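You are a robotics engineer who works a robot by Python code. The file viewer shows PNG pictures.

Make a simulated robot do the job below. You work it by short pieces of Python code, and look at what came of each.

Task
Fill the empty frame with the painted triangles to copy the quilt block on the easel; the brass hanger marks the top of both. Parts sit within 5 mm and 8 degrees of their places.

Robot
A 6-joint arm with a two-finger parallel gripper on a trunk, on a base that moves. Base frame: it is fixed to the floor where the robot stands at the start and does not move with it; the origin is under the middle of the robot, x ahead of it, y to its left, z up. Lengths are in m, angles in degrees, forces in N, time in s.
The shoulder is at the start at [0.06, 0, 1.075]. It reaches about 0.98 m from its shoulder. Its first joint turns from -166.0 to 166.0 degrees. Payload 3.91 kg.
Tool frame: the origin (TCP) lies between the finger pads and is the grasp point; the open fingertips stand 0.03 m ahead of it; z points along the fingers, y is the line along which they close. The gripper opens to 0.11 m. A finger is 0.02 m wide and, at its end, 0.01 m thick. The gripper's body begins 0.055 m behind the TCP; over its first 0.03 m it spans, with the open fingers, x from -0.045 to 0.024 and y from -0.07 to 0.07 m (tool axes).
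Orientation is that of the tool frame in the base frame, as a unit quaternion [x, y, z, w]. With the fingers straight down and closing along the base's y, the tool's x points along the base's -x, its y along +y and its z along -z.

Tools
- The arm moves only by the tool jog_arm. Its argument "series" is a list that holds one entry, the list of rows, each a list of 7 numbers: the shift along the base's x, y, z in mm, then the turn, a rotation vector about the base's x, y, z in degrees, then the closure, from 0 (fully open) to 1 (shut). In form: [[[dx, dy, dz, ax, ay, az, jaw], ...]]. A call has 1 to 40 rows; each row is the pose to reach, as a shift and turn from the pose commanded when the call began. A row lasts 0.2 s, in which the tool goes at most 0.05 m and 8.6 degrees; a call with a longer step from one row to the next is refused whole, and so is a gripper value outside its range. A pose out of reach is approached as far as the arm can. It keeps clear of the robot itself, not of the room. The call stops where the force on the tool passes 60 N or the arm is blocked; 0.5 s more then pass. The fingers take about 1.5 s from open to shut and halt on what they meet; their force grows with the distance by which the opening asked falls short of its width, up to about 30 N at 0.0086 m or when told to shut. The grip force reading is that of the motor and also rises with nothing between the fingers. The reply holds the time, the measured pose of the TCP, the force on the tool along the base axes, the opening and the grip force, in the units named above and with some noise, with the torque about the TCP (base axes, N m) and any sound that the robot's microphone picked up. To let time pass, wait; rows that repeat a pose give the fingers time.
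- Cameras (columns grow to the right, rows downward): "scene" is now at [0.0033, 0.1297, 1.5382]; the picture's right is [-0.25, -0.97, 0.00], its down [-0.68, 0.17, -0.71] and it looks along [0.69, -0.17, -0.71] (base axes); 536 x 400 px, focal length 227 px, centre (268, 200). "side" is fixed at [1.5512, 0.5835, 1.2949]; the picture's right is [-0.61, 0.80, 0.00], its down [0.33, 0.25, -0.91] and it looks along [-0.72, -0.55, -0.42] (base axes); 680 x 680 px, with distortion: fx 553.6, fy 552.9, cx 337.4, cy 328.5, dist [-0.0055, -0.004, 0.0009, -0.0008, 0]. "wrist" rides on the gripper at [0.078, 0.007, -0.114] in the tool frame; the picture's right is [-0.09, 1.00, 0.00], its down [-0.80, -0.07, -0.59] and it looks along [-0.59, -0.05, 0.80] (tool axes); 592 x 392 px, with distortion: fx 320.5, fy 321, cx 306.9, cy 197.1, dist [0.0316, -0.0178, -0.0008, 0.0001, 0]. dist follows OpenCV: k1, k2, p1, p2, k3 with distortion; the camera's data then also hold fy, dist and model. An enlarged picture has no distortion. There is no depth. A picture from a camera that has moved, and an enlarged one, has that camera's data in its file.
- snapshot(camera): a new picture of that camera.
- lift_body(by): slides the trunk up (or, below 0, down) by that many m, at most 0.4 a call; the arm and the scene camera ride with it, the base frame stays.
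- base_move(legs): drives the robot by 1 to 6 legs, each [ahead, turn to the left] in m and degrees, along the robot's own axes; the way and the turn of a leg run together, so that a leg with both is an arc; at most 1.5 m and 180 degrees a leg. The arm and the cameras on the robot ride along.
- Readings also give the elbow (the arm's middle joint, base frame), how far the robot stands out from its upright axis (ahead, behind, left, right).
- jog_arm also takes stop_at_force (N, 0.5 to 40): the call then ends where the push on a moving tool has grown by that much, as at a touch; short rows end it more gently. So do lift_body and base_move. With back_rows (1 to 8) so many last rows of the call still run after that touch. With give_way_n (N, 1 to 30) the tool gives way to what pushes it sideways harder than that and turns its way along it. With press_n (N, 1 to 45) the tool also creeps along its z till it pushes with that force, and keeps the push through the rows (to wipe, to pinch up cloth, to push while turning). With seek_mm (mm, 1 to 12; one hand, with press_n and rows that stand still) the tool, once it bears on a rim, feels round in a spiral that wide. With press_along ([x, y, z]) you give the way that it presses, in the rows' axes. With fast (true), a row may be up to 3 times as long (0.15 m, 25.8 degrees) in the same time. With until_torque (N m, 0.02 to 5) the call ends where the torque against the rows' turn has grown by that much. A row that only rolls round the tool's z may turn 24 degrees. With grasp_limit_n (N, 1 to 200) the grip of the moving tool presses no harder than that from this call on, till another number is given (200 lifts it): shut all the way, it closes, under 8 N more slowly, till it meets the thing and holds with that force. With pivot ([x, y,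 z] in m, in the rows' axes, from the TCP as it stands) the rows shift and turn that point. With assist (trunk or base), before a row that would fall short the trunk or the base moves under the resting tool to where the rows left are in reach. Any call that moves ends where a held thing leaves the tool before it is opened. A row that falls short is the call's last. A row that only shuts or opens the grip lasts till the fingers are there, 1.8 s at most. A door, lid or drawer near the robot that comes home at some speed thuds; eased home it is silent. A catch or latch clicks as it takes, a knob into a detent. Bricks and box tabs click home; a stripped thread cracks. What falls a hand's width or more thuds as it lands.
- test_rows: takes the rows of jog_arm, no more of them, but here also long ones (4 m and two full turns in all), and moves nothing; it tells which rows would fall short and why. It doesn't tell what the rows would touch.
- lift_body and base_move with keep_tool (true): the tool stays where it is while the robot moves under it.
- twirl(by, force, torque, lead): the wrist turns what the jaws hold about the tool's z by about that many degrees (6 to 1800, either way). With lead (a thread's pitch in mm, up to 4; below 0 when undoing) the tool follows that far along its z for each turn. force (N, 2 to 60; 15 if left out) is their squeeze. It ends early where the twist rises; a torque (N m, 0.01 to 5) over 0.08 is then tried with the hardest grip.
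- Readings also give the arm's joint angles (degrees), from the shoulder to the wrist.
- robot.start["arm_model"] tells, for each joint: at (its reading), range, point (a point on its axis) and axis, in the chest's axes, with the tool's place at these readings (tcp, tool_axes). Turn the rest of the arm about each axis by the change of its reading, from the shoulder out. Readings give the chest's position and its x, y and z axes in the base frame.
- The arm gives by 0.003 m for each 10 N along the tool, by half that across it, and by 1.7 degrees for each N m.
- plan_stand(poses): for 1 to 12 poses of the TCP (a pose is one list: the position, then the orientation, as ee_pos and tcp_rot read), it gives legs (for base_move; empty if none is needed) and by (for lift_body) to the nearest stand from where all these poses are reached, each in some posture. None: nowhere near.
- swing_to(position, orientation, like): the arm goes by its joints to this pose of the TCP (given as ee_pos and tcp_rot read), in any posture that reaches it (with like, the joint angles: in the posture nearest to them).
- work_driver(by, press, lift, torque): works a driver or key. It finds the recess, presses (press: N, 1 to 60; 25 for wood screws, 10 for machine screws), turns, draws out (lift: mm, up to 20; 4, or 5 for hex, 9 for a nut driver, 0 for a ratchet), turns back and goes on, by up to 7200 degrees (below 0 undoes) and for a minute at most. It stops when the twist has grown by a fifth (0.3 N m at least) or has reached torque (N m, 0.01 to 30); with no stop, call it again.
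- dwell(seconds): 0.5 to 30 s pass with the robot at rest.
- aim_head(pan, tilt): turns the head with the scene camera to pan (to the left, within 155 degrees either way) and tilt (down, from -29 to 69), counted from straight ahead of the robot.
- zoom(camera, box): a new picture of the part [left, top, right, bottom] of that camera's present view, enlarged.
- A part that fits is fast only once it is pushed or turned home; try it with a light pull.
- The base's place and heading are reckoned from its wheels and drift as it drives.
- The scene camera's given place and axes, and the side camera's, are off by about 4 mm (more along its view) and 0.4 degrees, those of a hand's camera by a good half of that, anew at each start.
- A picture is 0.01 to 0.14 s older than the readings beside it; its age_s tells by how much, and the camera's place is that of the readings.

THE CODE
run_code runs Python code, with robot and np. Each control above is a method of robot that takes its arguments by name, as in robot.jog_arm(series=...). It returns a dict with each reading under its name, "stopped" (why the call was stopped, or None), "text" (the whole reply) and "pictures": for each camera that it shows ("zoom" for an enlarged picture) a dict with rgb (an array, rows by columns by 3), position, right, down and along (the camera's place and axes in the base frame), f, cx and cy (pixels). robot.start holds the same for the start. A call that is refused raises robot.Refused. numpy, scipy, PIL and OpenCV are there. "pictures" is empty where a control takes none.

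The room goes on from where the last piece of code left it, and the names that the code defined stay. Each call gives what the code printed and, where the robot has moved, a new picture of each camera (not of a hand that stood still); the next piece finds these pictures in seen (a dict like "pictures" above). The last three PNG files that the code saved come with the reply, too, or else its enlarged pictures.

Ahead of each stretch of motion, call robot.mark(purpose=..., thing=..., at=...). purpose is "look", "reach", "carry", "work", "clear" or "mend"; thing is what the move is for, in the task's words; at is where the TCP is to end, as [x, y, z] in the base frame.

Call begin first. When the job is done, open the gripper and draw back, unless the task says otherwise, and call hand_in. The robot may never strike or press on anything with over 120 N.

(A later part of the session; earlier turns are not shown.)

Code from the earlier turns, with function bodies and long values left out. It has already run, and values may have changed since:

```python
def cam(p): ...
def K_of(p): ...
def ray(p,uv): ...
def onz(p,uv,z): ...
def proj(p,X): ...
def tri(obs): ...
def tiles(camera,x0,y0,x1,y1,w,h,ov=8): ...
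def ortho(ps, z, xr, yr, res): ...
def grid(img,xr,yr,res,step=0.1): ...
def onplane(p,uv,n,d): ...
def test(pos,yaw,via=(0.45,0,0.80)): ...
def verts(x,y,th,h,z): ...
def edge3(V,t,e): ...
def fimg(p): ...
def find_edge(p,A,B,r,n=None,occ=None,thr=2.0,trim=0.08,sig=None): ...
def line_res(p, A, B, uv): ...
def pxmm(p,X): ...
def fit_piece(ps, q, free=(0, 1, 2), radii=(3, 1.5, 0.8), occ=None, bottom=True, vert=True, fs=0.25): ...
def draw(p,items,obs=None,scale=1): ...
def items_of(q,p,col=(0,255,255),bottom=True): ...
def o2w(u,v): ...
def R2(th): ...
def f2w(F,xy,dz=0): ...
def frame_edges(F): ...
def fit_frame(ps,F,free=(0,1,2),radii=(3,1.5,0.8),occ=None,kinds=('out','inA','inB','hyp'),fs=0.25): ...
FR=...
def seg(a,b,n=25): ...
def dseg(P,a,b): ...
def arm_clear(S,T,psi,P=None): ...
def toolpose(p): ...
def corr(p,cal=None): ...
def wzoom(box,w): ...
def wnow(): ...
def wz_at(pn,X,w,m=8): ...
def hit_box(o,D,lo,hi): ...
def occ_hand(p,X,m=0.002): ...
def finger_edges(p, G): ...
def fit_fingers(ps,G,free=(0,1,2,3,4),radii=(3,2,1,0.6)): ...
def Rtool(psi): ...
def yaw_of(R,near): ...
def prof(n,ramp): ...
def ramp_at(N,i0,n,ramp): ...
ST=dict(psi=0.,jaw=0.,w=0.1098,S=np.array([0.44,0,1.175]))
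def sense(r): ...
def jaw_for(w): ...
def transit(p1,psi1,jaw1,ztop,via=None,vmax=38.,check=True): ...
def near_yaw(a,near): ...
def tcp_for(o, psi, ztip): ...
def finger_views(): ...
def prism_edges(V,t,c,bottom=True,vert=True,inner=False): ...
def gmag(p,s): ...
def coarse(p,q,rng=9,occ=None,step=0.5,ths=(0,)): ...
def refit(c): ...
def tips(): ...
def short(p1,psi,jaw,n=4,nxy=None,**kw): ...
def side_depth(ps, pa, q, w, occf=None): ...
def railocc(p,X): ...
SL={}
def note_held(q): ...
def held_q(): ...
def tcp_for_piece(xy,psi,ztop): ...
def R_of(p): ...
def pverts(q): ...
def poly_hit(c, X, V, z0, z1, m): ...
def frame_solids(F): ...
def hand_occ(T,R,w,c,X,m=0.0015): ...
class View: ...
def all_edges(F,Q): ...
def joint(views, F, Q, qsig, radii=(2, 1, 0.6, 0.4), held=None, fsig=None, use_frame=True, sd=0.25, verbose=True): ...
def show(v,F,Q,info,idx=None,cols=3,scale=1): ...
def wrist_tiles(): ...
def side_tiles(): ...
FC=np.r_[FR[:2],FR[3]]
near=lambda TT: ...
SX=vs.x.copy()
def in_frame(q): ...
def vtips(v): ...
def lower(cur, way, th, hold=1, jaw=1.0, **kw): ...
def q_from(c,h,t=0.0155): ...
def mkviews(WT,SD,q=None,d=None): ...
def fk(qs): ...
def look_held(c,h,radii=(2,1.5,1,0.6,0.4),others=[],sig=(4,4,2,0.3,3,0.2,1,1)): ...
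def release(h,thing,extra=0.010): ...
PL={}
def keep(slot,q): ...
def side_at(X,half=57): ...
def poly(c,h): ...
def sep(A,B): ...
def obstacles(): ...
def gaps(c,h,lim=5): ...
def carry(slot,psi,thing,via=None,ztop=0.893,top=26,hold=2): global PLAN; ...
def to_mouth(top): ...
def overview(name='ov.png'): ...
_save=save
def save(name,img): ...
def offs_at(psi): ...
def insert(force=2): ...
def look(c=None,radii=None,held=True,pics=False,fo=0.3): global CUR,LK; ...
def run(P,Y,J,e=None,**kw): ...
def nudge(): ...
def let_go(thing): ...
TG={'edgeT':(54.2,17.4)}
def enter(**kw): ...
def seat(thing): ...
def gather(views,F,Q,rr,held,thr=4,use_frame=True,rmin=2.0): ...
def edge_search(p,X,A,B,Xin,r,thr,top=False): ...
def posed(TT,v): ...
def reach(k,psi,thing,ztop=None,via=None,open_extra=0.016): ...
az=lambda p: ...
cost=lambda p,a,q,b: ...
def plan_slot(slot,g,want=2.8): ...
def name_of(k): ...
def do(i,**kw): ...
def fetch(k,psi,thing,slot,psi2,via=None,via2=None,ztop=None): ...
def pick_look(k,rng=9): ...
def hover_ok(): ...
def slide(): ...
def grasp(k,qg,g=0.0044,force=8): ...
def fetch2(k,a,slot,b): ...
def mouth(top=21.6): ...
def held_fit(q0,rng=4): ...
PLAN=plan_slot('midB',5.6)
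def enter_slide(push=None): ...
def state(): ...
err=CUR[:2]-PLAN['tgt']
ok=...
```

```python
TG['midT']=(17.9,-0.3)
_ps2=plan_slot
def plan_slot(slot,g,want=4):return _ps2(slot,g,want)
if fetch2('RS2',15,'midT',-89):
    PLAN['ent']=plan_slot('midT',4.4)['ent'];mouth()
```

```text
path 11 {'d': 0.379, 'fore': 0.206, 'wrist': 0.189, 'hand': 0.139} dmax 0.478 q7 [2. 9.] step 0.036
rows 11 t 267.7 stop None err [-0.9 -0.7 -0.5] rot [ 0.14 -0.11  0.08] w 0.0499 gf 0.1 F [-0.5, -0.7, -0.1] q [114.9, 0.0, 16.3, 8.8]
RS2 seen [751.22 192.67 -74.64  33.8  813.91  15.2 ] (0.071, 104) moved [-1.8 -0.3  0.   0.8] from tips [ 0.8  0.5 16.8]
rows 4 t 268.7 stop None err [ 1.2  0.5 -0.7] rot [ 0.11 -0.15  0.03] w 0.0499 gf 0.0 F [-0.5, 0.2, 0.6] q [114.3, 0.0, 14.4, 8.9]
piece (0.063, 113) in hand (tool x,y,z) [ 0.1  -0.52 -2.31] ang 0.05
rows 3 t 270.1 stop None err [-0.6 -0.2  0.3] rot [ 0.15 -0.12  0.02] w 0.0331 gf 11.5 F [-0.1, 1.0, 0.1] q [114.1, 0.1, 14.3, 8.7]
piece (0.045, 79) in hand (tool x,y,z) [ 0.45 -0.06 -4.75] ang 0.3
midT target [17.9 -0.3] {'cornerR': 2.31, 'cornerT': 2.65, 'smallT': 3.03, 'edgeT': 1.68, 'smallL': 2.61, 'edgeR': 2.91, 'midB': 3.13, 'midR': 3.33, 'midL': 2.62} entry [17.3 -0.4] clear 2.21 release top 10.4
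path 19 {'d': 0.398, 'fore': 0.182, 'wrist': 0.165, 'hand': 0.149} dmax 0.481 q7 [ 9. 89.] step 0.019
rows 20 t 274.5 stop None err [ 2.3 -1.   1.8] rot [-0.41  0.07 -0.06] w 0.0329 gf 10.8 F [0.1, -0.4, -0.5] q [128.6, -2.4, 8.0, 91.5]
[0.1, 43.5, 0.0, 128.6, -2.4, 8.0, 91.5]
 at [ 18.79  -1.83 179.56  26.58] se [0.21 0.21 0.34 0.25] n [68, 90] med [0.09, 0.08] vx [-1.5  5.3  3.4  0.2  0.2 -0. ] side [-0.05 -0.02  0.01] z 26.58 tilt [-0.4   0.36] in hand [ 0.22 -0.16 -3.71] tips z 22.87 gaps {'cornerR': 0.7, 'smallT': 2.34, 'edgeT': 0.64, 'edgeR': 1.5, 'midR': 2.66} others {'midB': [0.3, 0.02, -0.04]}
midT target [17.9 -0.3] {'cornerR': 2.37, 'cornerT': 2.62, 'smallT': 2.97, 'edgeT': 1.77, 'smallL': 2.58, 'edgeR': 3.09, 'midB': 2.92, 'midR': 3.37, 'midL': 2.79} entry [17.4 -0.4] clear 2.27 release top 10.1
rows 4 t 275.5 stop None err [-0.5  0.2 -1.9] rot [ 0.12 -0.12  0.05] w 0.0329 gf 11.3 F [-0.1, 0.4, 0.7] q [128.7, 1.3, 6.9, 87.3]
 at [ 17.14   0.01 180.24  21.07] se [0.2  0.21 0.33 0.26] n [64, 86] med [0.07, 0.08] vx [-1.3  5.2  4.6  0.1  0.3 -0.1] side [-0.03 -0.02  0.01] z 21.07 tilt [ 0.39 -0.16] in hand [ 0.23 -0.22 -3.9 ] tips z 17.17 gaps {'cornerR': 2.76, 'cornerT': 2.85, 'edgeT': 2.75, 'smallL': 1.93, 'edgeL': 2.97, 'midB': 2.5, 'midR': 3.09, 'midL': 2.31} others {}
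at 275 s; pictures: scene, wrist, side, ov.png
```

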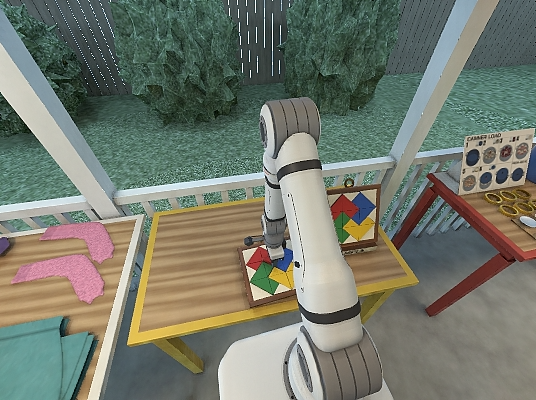

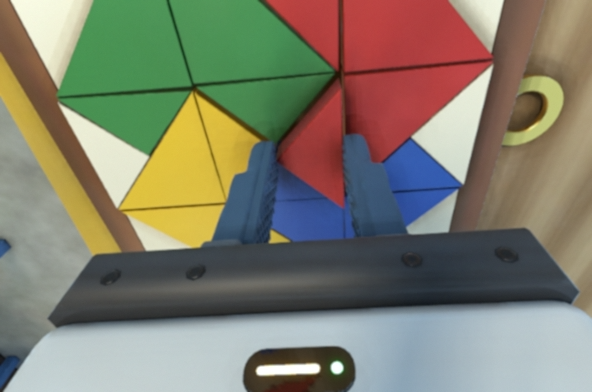

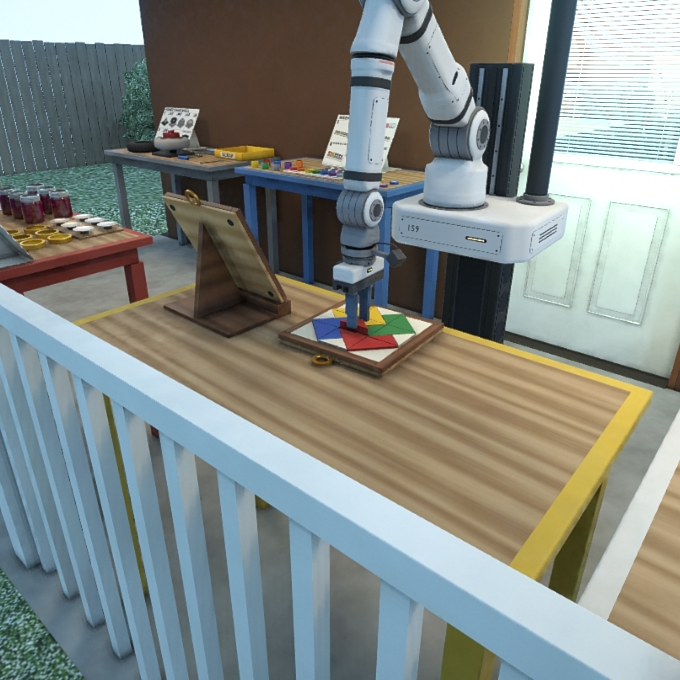

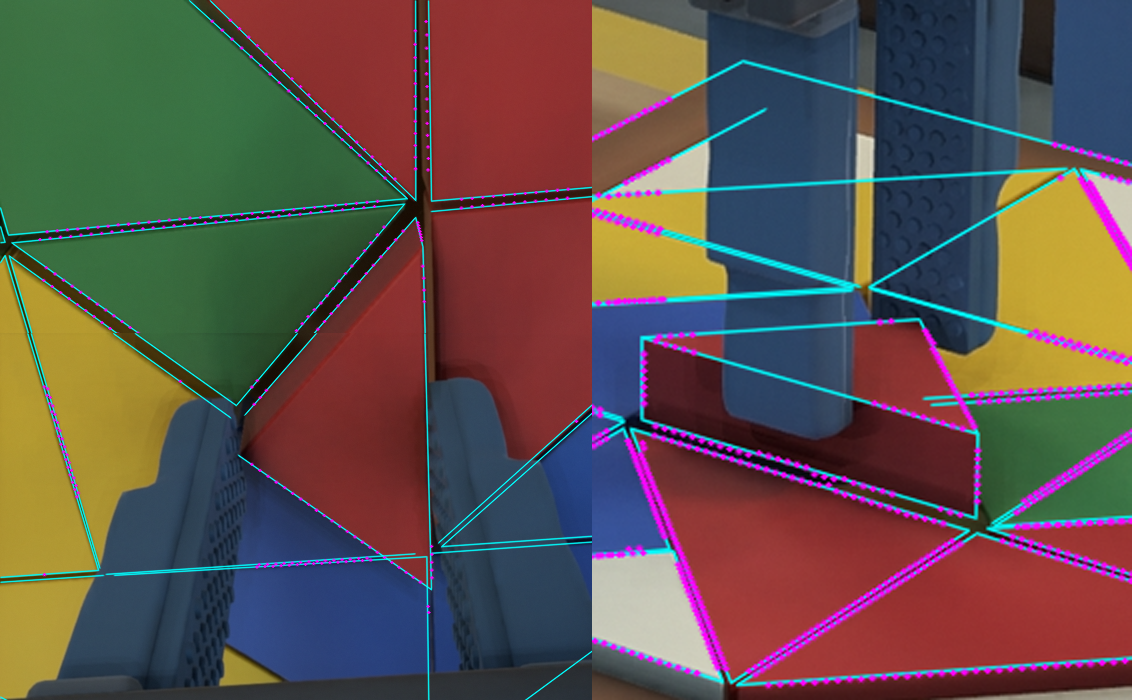

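```python
PLAN['zr']=10.1;PLAN['tgt']=np.array([17.8,-0.3])
enter_slide()
err=CUR[:2]-PLAN['tgt'];ok=np.abs(LK['raw'][6:]).max()<2 and abs(CUR[3]-PLAN['zr'])<1.6 and np.abs(err).max()<1.5
print(ok and let_go('small red triangle'));overview()
```

```text
rows 6 t 276.7 stop None err [-1.4 -1.2  1.2] rot [ 0.19 -0.    0.11] w 0.0329 gf 11.1 F [-0.3, 0.2, -0.1] q [128.2, 1.6, 5.8, 87.0]
 at [ 17.56  -0.91 180.18  10.68] se [0.23 0.22 0.4  0.31] n [54, 47] med [0.07, 0.07] vx [-0.2  5.6  3.7  0.1  0.2  0.1] side [-0.02 -0.02  0.  ] z 10.68 tilt [0.5  0.21] in hand [ 0.29 -0.1  -4.19] tips z 6.49 gaps {'cornerR': 1.74, 'cornerT': 3.2, 'smallT': 3.22, 'edgeT': 2.41, 'smallL': 2.62, 'edgeR': 2.69, 'midB': 2.49, 'midR': 2.92, 'midL': 3.22} others {'edgeR': [-0.32, -0.08, 0.14], 'midR': [-0.0, -0.25, -0.05]}
 off target [-0.24 -0.61] dz 0.58
rows 1 t 277.5 stop None err [ 0.7 -0.1  0. ] rot [ 0.17 -0.06 -0.35] w 0.044 gf 0.0 F [-0.3, -0.8, 0.4] q [128.1, 1.6, 5.8, 87.5]
 at [ 17.07  -1.5  180.93   5.  ] se [0.16 0.24 0.37 0.28] n [88, 35] med [0.08, 0.07] vx [-0.9  5.8  3.5  0.1  0.2 -0.1] side [-0.01 -0.02 -0.  ] z 5.07 tilt [-0.37 -0.39] in hand [-0.3  -0.56  1.23] tips z 6.3 gaps {'cornerR': 1.38, 'smallT': 3.25, 'edgeT': 2.57, 'smallL': 3.13, 'edgeR': 2.32, 'midB': 2.77, 'midR': 1.8, 'midL': 3.24} others {}
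 shift on release (to apex, along) [0.49 0.59] from nominal [-0.43 -1.5 ]
True
at 278 s; pictures: scene, wrist, side, ov.png
```

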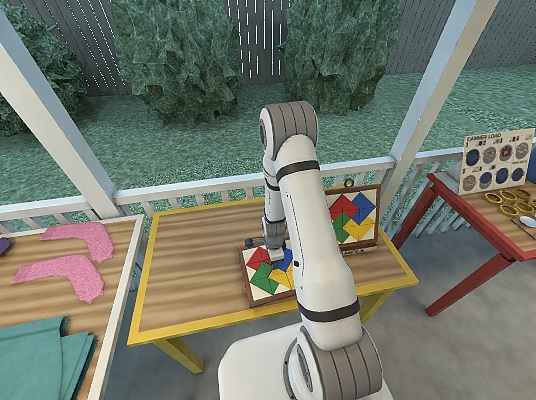

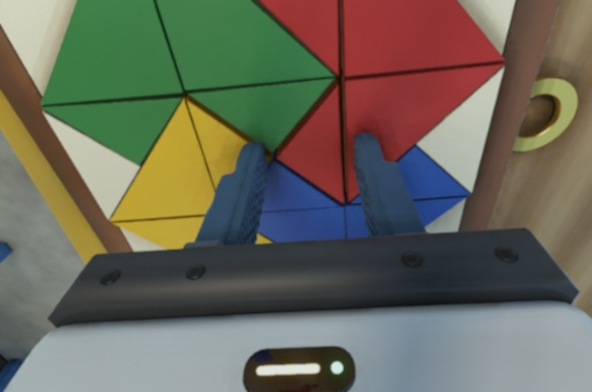

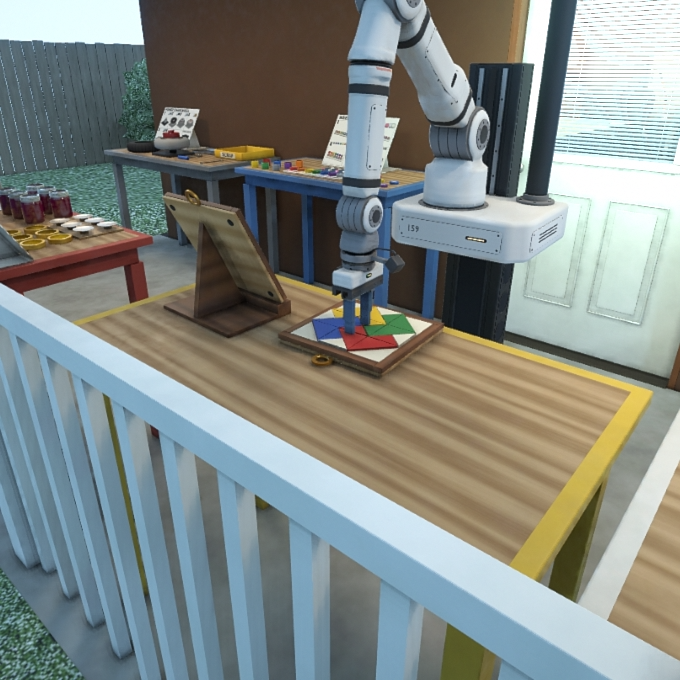

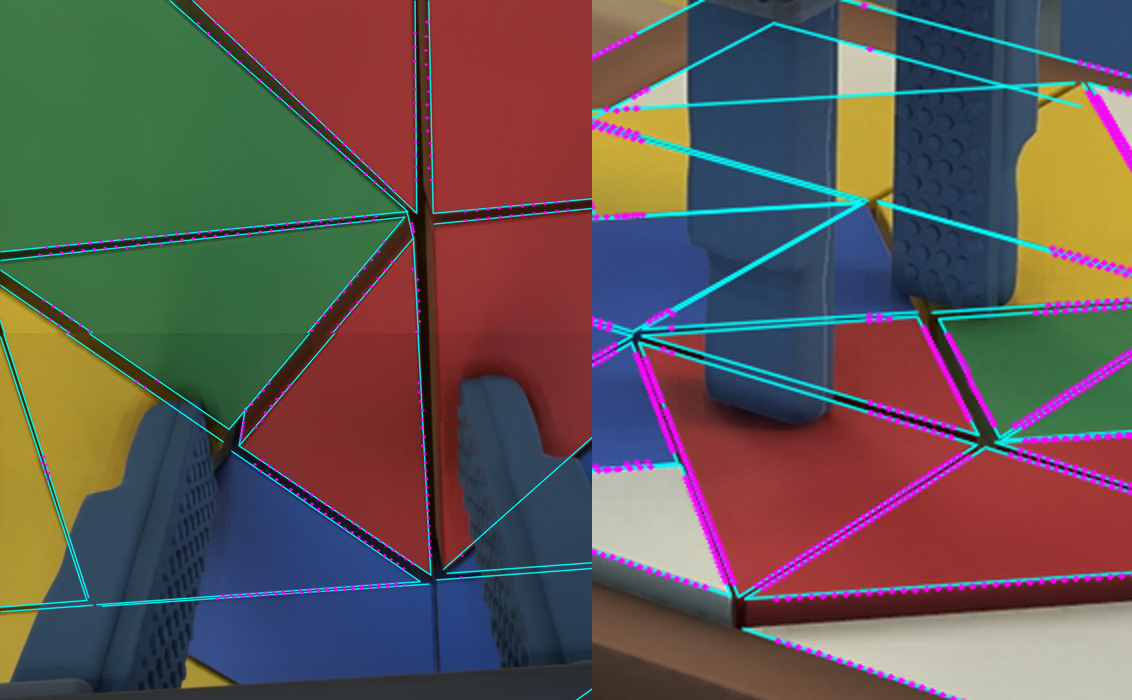

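```python
p0=ST['T'].copy();p1=np.array([0.70,0.125,1.08]);N=12
uz=ramp_at(N,0,N,3);ux=ramp_at(N,2,N-2,3)
P=np.c_[p0[:2]+ux[:,None]*(p1[:2]-p0[:2]),p0[2]+uz*(p1[2]-p0[2])];J=ST['jaw']*(1-ramp_at(N,2,7,1))
robot.mark(purpose='clear',thing='quilt block in the frame',at=[0.70,0.125,1.08])
r=run(P,np.full(N,ST['psi']),J)
pn=ST['pn'];uv=proj(pn,f2w(FR,[(x,y) for x in(-.125,.125) for y in(-.125,.125)]));lo=uv.min(0)-6;hi=uv.max(0)+6;print(lo,hi)
WT=[wzoom([x,y,x+130,y+86],ST['w']) for y in np.linspace(max(0,lo[1]),hi[1]-86,3) for x in np.linspace(lo[0],hi[0]-130,2)];SD=side_tiles()
vw=View(WT,[3,3,3,.3,.3,.4],FC,hand=True);vw.x[:3]=offs_at(ST['psi']);vw.x0=vw.x.copy();v2=View(SD,[.5,.5,.3,.03,.03,.1],FC);v2.x=SX.copy();v2.x0=SX.copy()
joint([vw,v2],FR,[],[],radii=(5,3,2,1),verbose=False)
ks=list(PL);F_,Q,info=joint([vw,v2],FR,[PL[k] for k in ks],[[1.5,1.5,1.5,0,1,0,1,1]]*len(ks),radii=(1.0,0.7,0.5))
for k,q in zip(ks,Q):
    c=in_frame(q);d=c[:2]-SL[k]['o']*1e3
    print('%-8s %-6s off %.1f mm'%(k,SL[k]['col'],np.linalg.norm(d)),np.round(d,1),'turn %.1f'%((c[2]-SL[k]['th']+180)%360-180),'top %.1f'%c[3],'tilt',np.round(q[6:],1))
xr=(FR[0]-0.165,FR[0]+0.165);yr=(FR[1]-0.15,FR[1]+0.15)
a=ortho(vw.pics,FR[3]+0.005,xr,yr,0.0005);b=ortho(v2.pics,FR[3]+0.005,xr,yr,0.0005)
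_save('final.png',np.hstack([a,b]));_save('final_side.png',robot.zoom(camera='side',box=[272,270,452,400])['pictures']['zoom']['rgb'])
```

```text
rows 12 t 280.2 stop None err [-1.1  0.2 -0.1] rot [-0.27 -0.14  0.19] w 0.1098 gf 0.0 F [-0.3, 0.1, -0.8] q [127.6, -0.5, 38.0, 108.1]
[181.7023  27.4398] [428.6243 234.0582]
 view 0 x [-1.64  5.82  4.24  0.08  0.17 -0.09] n 2212 med 0.07
 view 1 x [3.67 6.06 2.67 0.13 0.   0.22] n 2374 med 0.058
cornerR  blue   off 0.4 mm [ 0.1 -0.4] turn 0.4 top 5.1 tilt [ 0.1 -0.3]
whiteT   white  off 0.9 mm [ 0.9 -0.2] turn 0.2 top 4.8 tilt [-0.2  0.2]
cornerT  red    off 1.8 mm [1.7 0.7] turn -0.1 top 5.0 tilt [-0.3  0.5]
smallT   blue   off 1.3 mm [ 1.2 -0.5] turn 0.1 top 4.7 tilt [-0.2  0. ]
edgeT    red    off 1.4 mm [1.4 0.1] turn 0.5 top 5.1 tilt [-0.1 -0.2]
cornerB  yellow off 0.8 mm [-0.3 -0.8] turn 0.1 top 5.3 tilt [ 0.  -0.2]
cornerL  green  off 1.0 mm [-0.9  0.3] turn -0.1 top 5.2 tilt [-0.2 -0.5]
whiteR   white  off 1.0 mm [-0.3 -0.9] turn 0.1 top 5.0 tilt [-0.3 -0.2]
smallR   yellow off 0.7 mm [-0.1 -0.7] turn 0.1 top 5.1 tilt [-0.  -0.4]
whiteL   white  off 1.0 mm [0.4 0.9] turn 0.0 top 5.1 tilt [-0.4  0.1]
smallL   red    off 0.6 mm [0.2 0.5] turn -1.0 top 4.8 tilt [ 0.  -0.5]
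whiteB   white  off 1.0 mm [-1.  -0.1] turn 0.1 top 5.2 tilt [-0.2 -0.1]
smallB   green  off 1.4 mm [-1.4  0.3] turn -1.2 top 5.5 tilt [0.2 0.3]
edgeR    blue   off 1.0 mm [ 0.2 -1. ] turn -0.3 top 5.6 tilt [0.3 0.2]
edgeB    yellow off 1.4 mm [-1.4 -0.2] turn 0.3 top 5.2 tilt [-0.3 -0.7]
edgeL    green  off 1.6 mm [-0.9  1.2] turn 0.1 top 4.9 tilt [ 0.3 -0. ]
midB     yellow off 2.0 mm [-1.9 -0.7] turn 0.2 top 5.1 tilt [-0.2 -0.4]
midR     blue   off 2.2 mm [-1.3 -1.7] turn 0.0 top 4.9 tilt [ 0.1 -0.3]
midL     green  off 1.8 mm [-1.2  1.3] turn 0.7 top 5.2 tilt [ 0.2 -0.3]
midT     red    off 1.4 mm [-0.5 -1.3] turn 0.8 top 4.9 tilt [-0.1 -0.2]
at 280 s; pictures: scene, wrist, side, final.png, final_side.png
```

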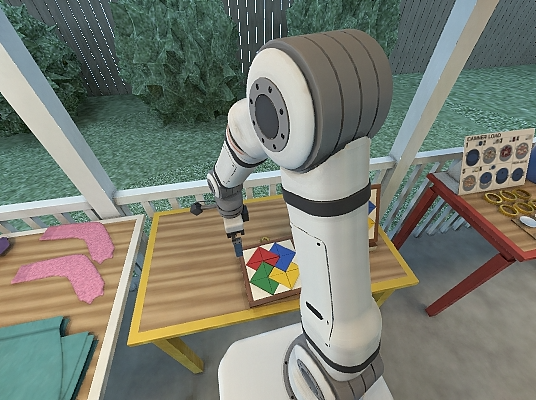

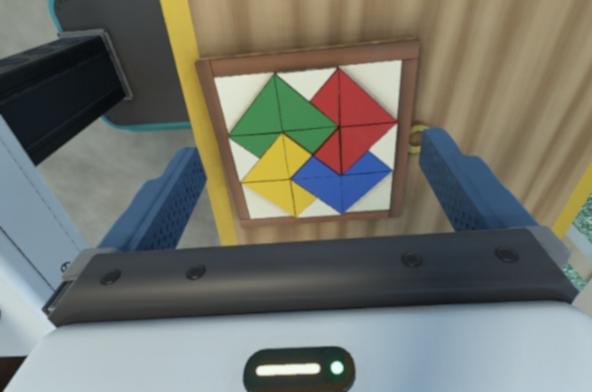

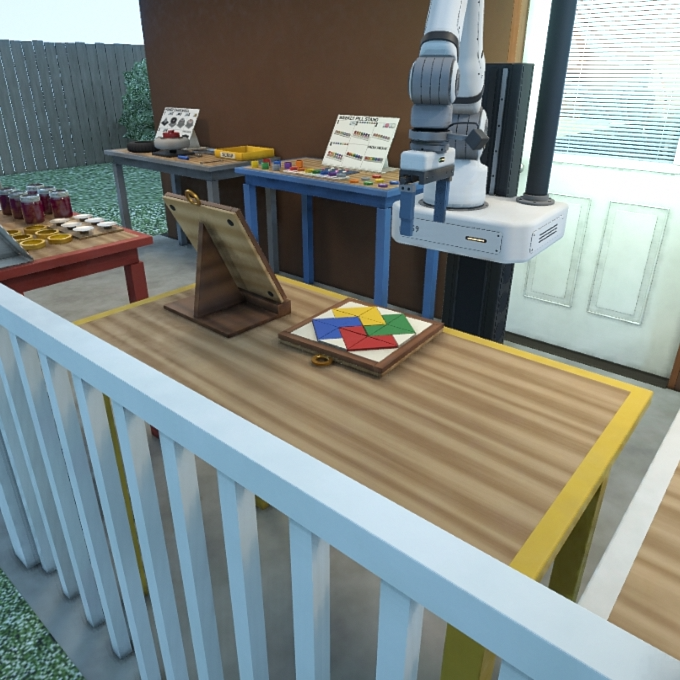

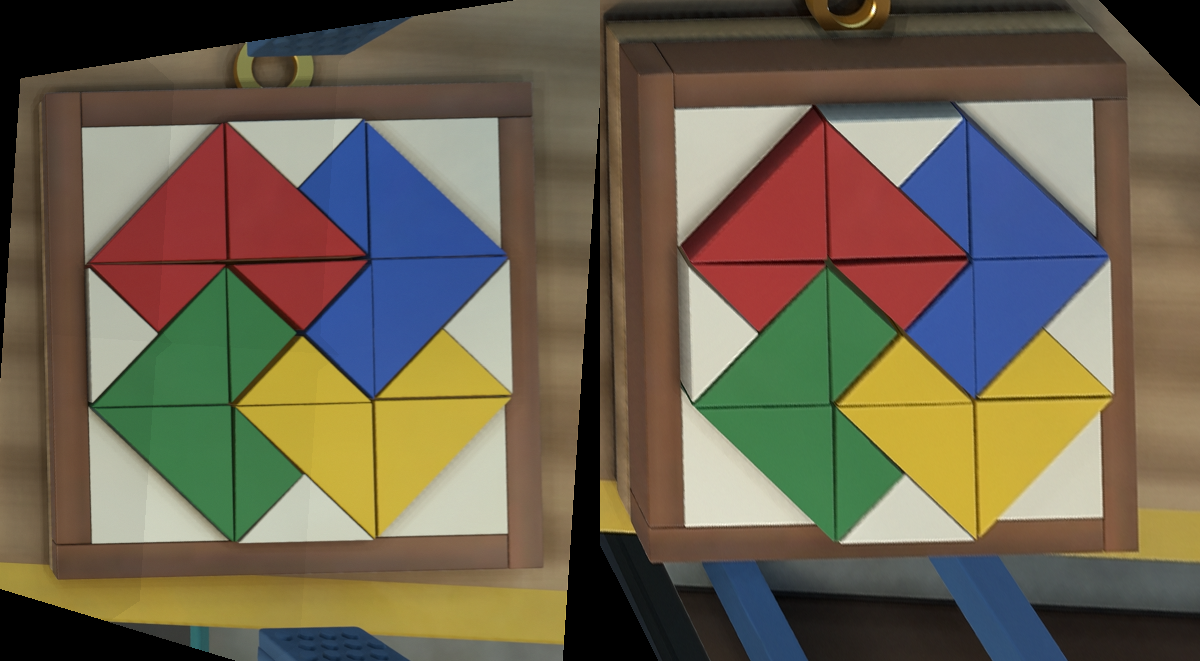

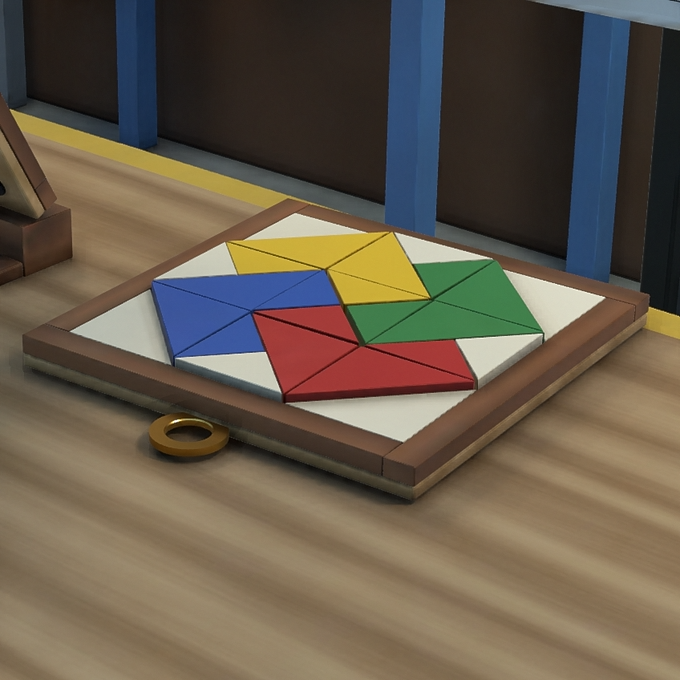

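Request:
hand_in()

```text
Handed in.
```

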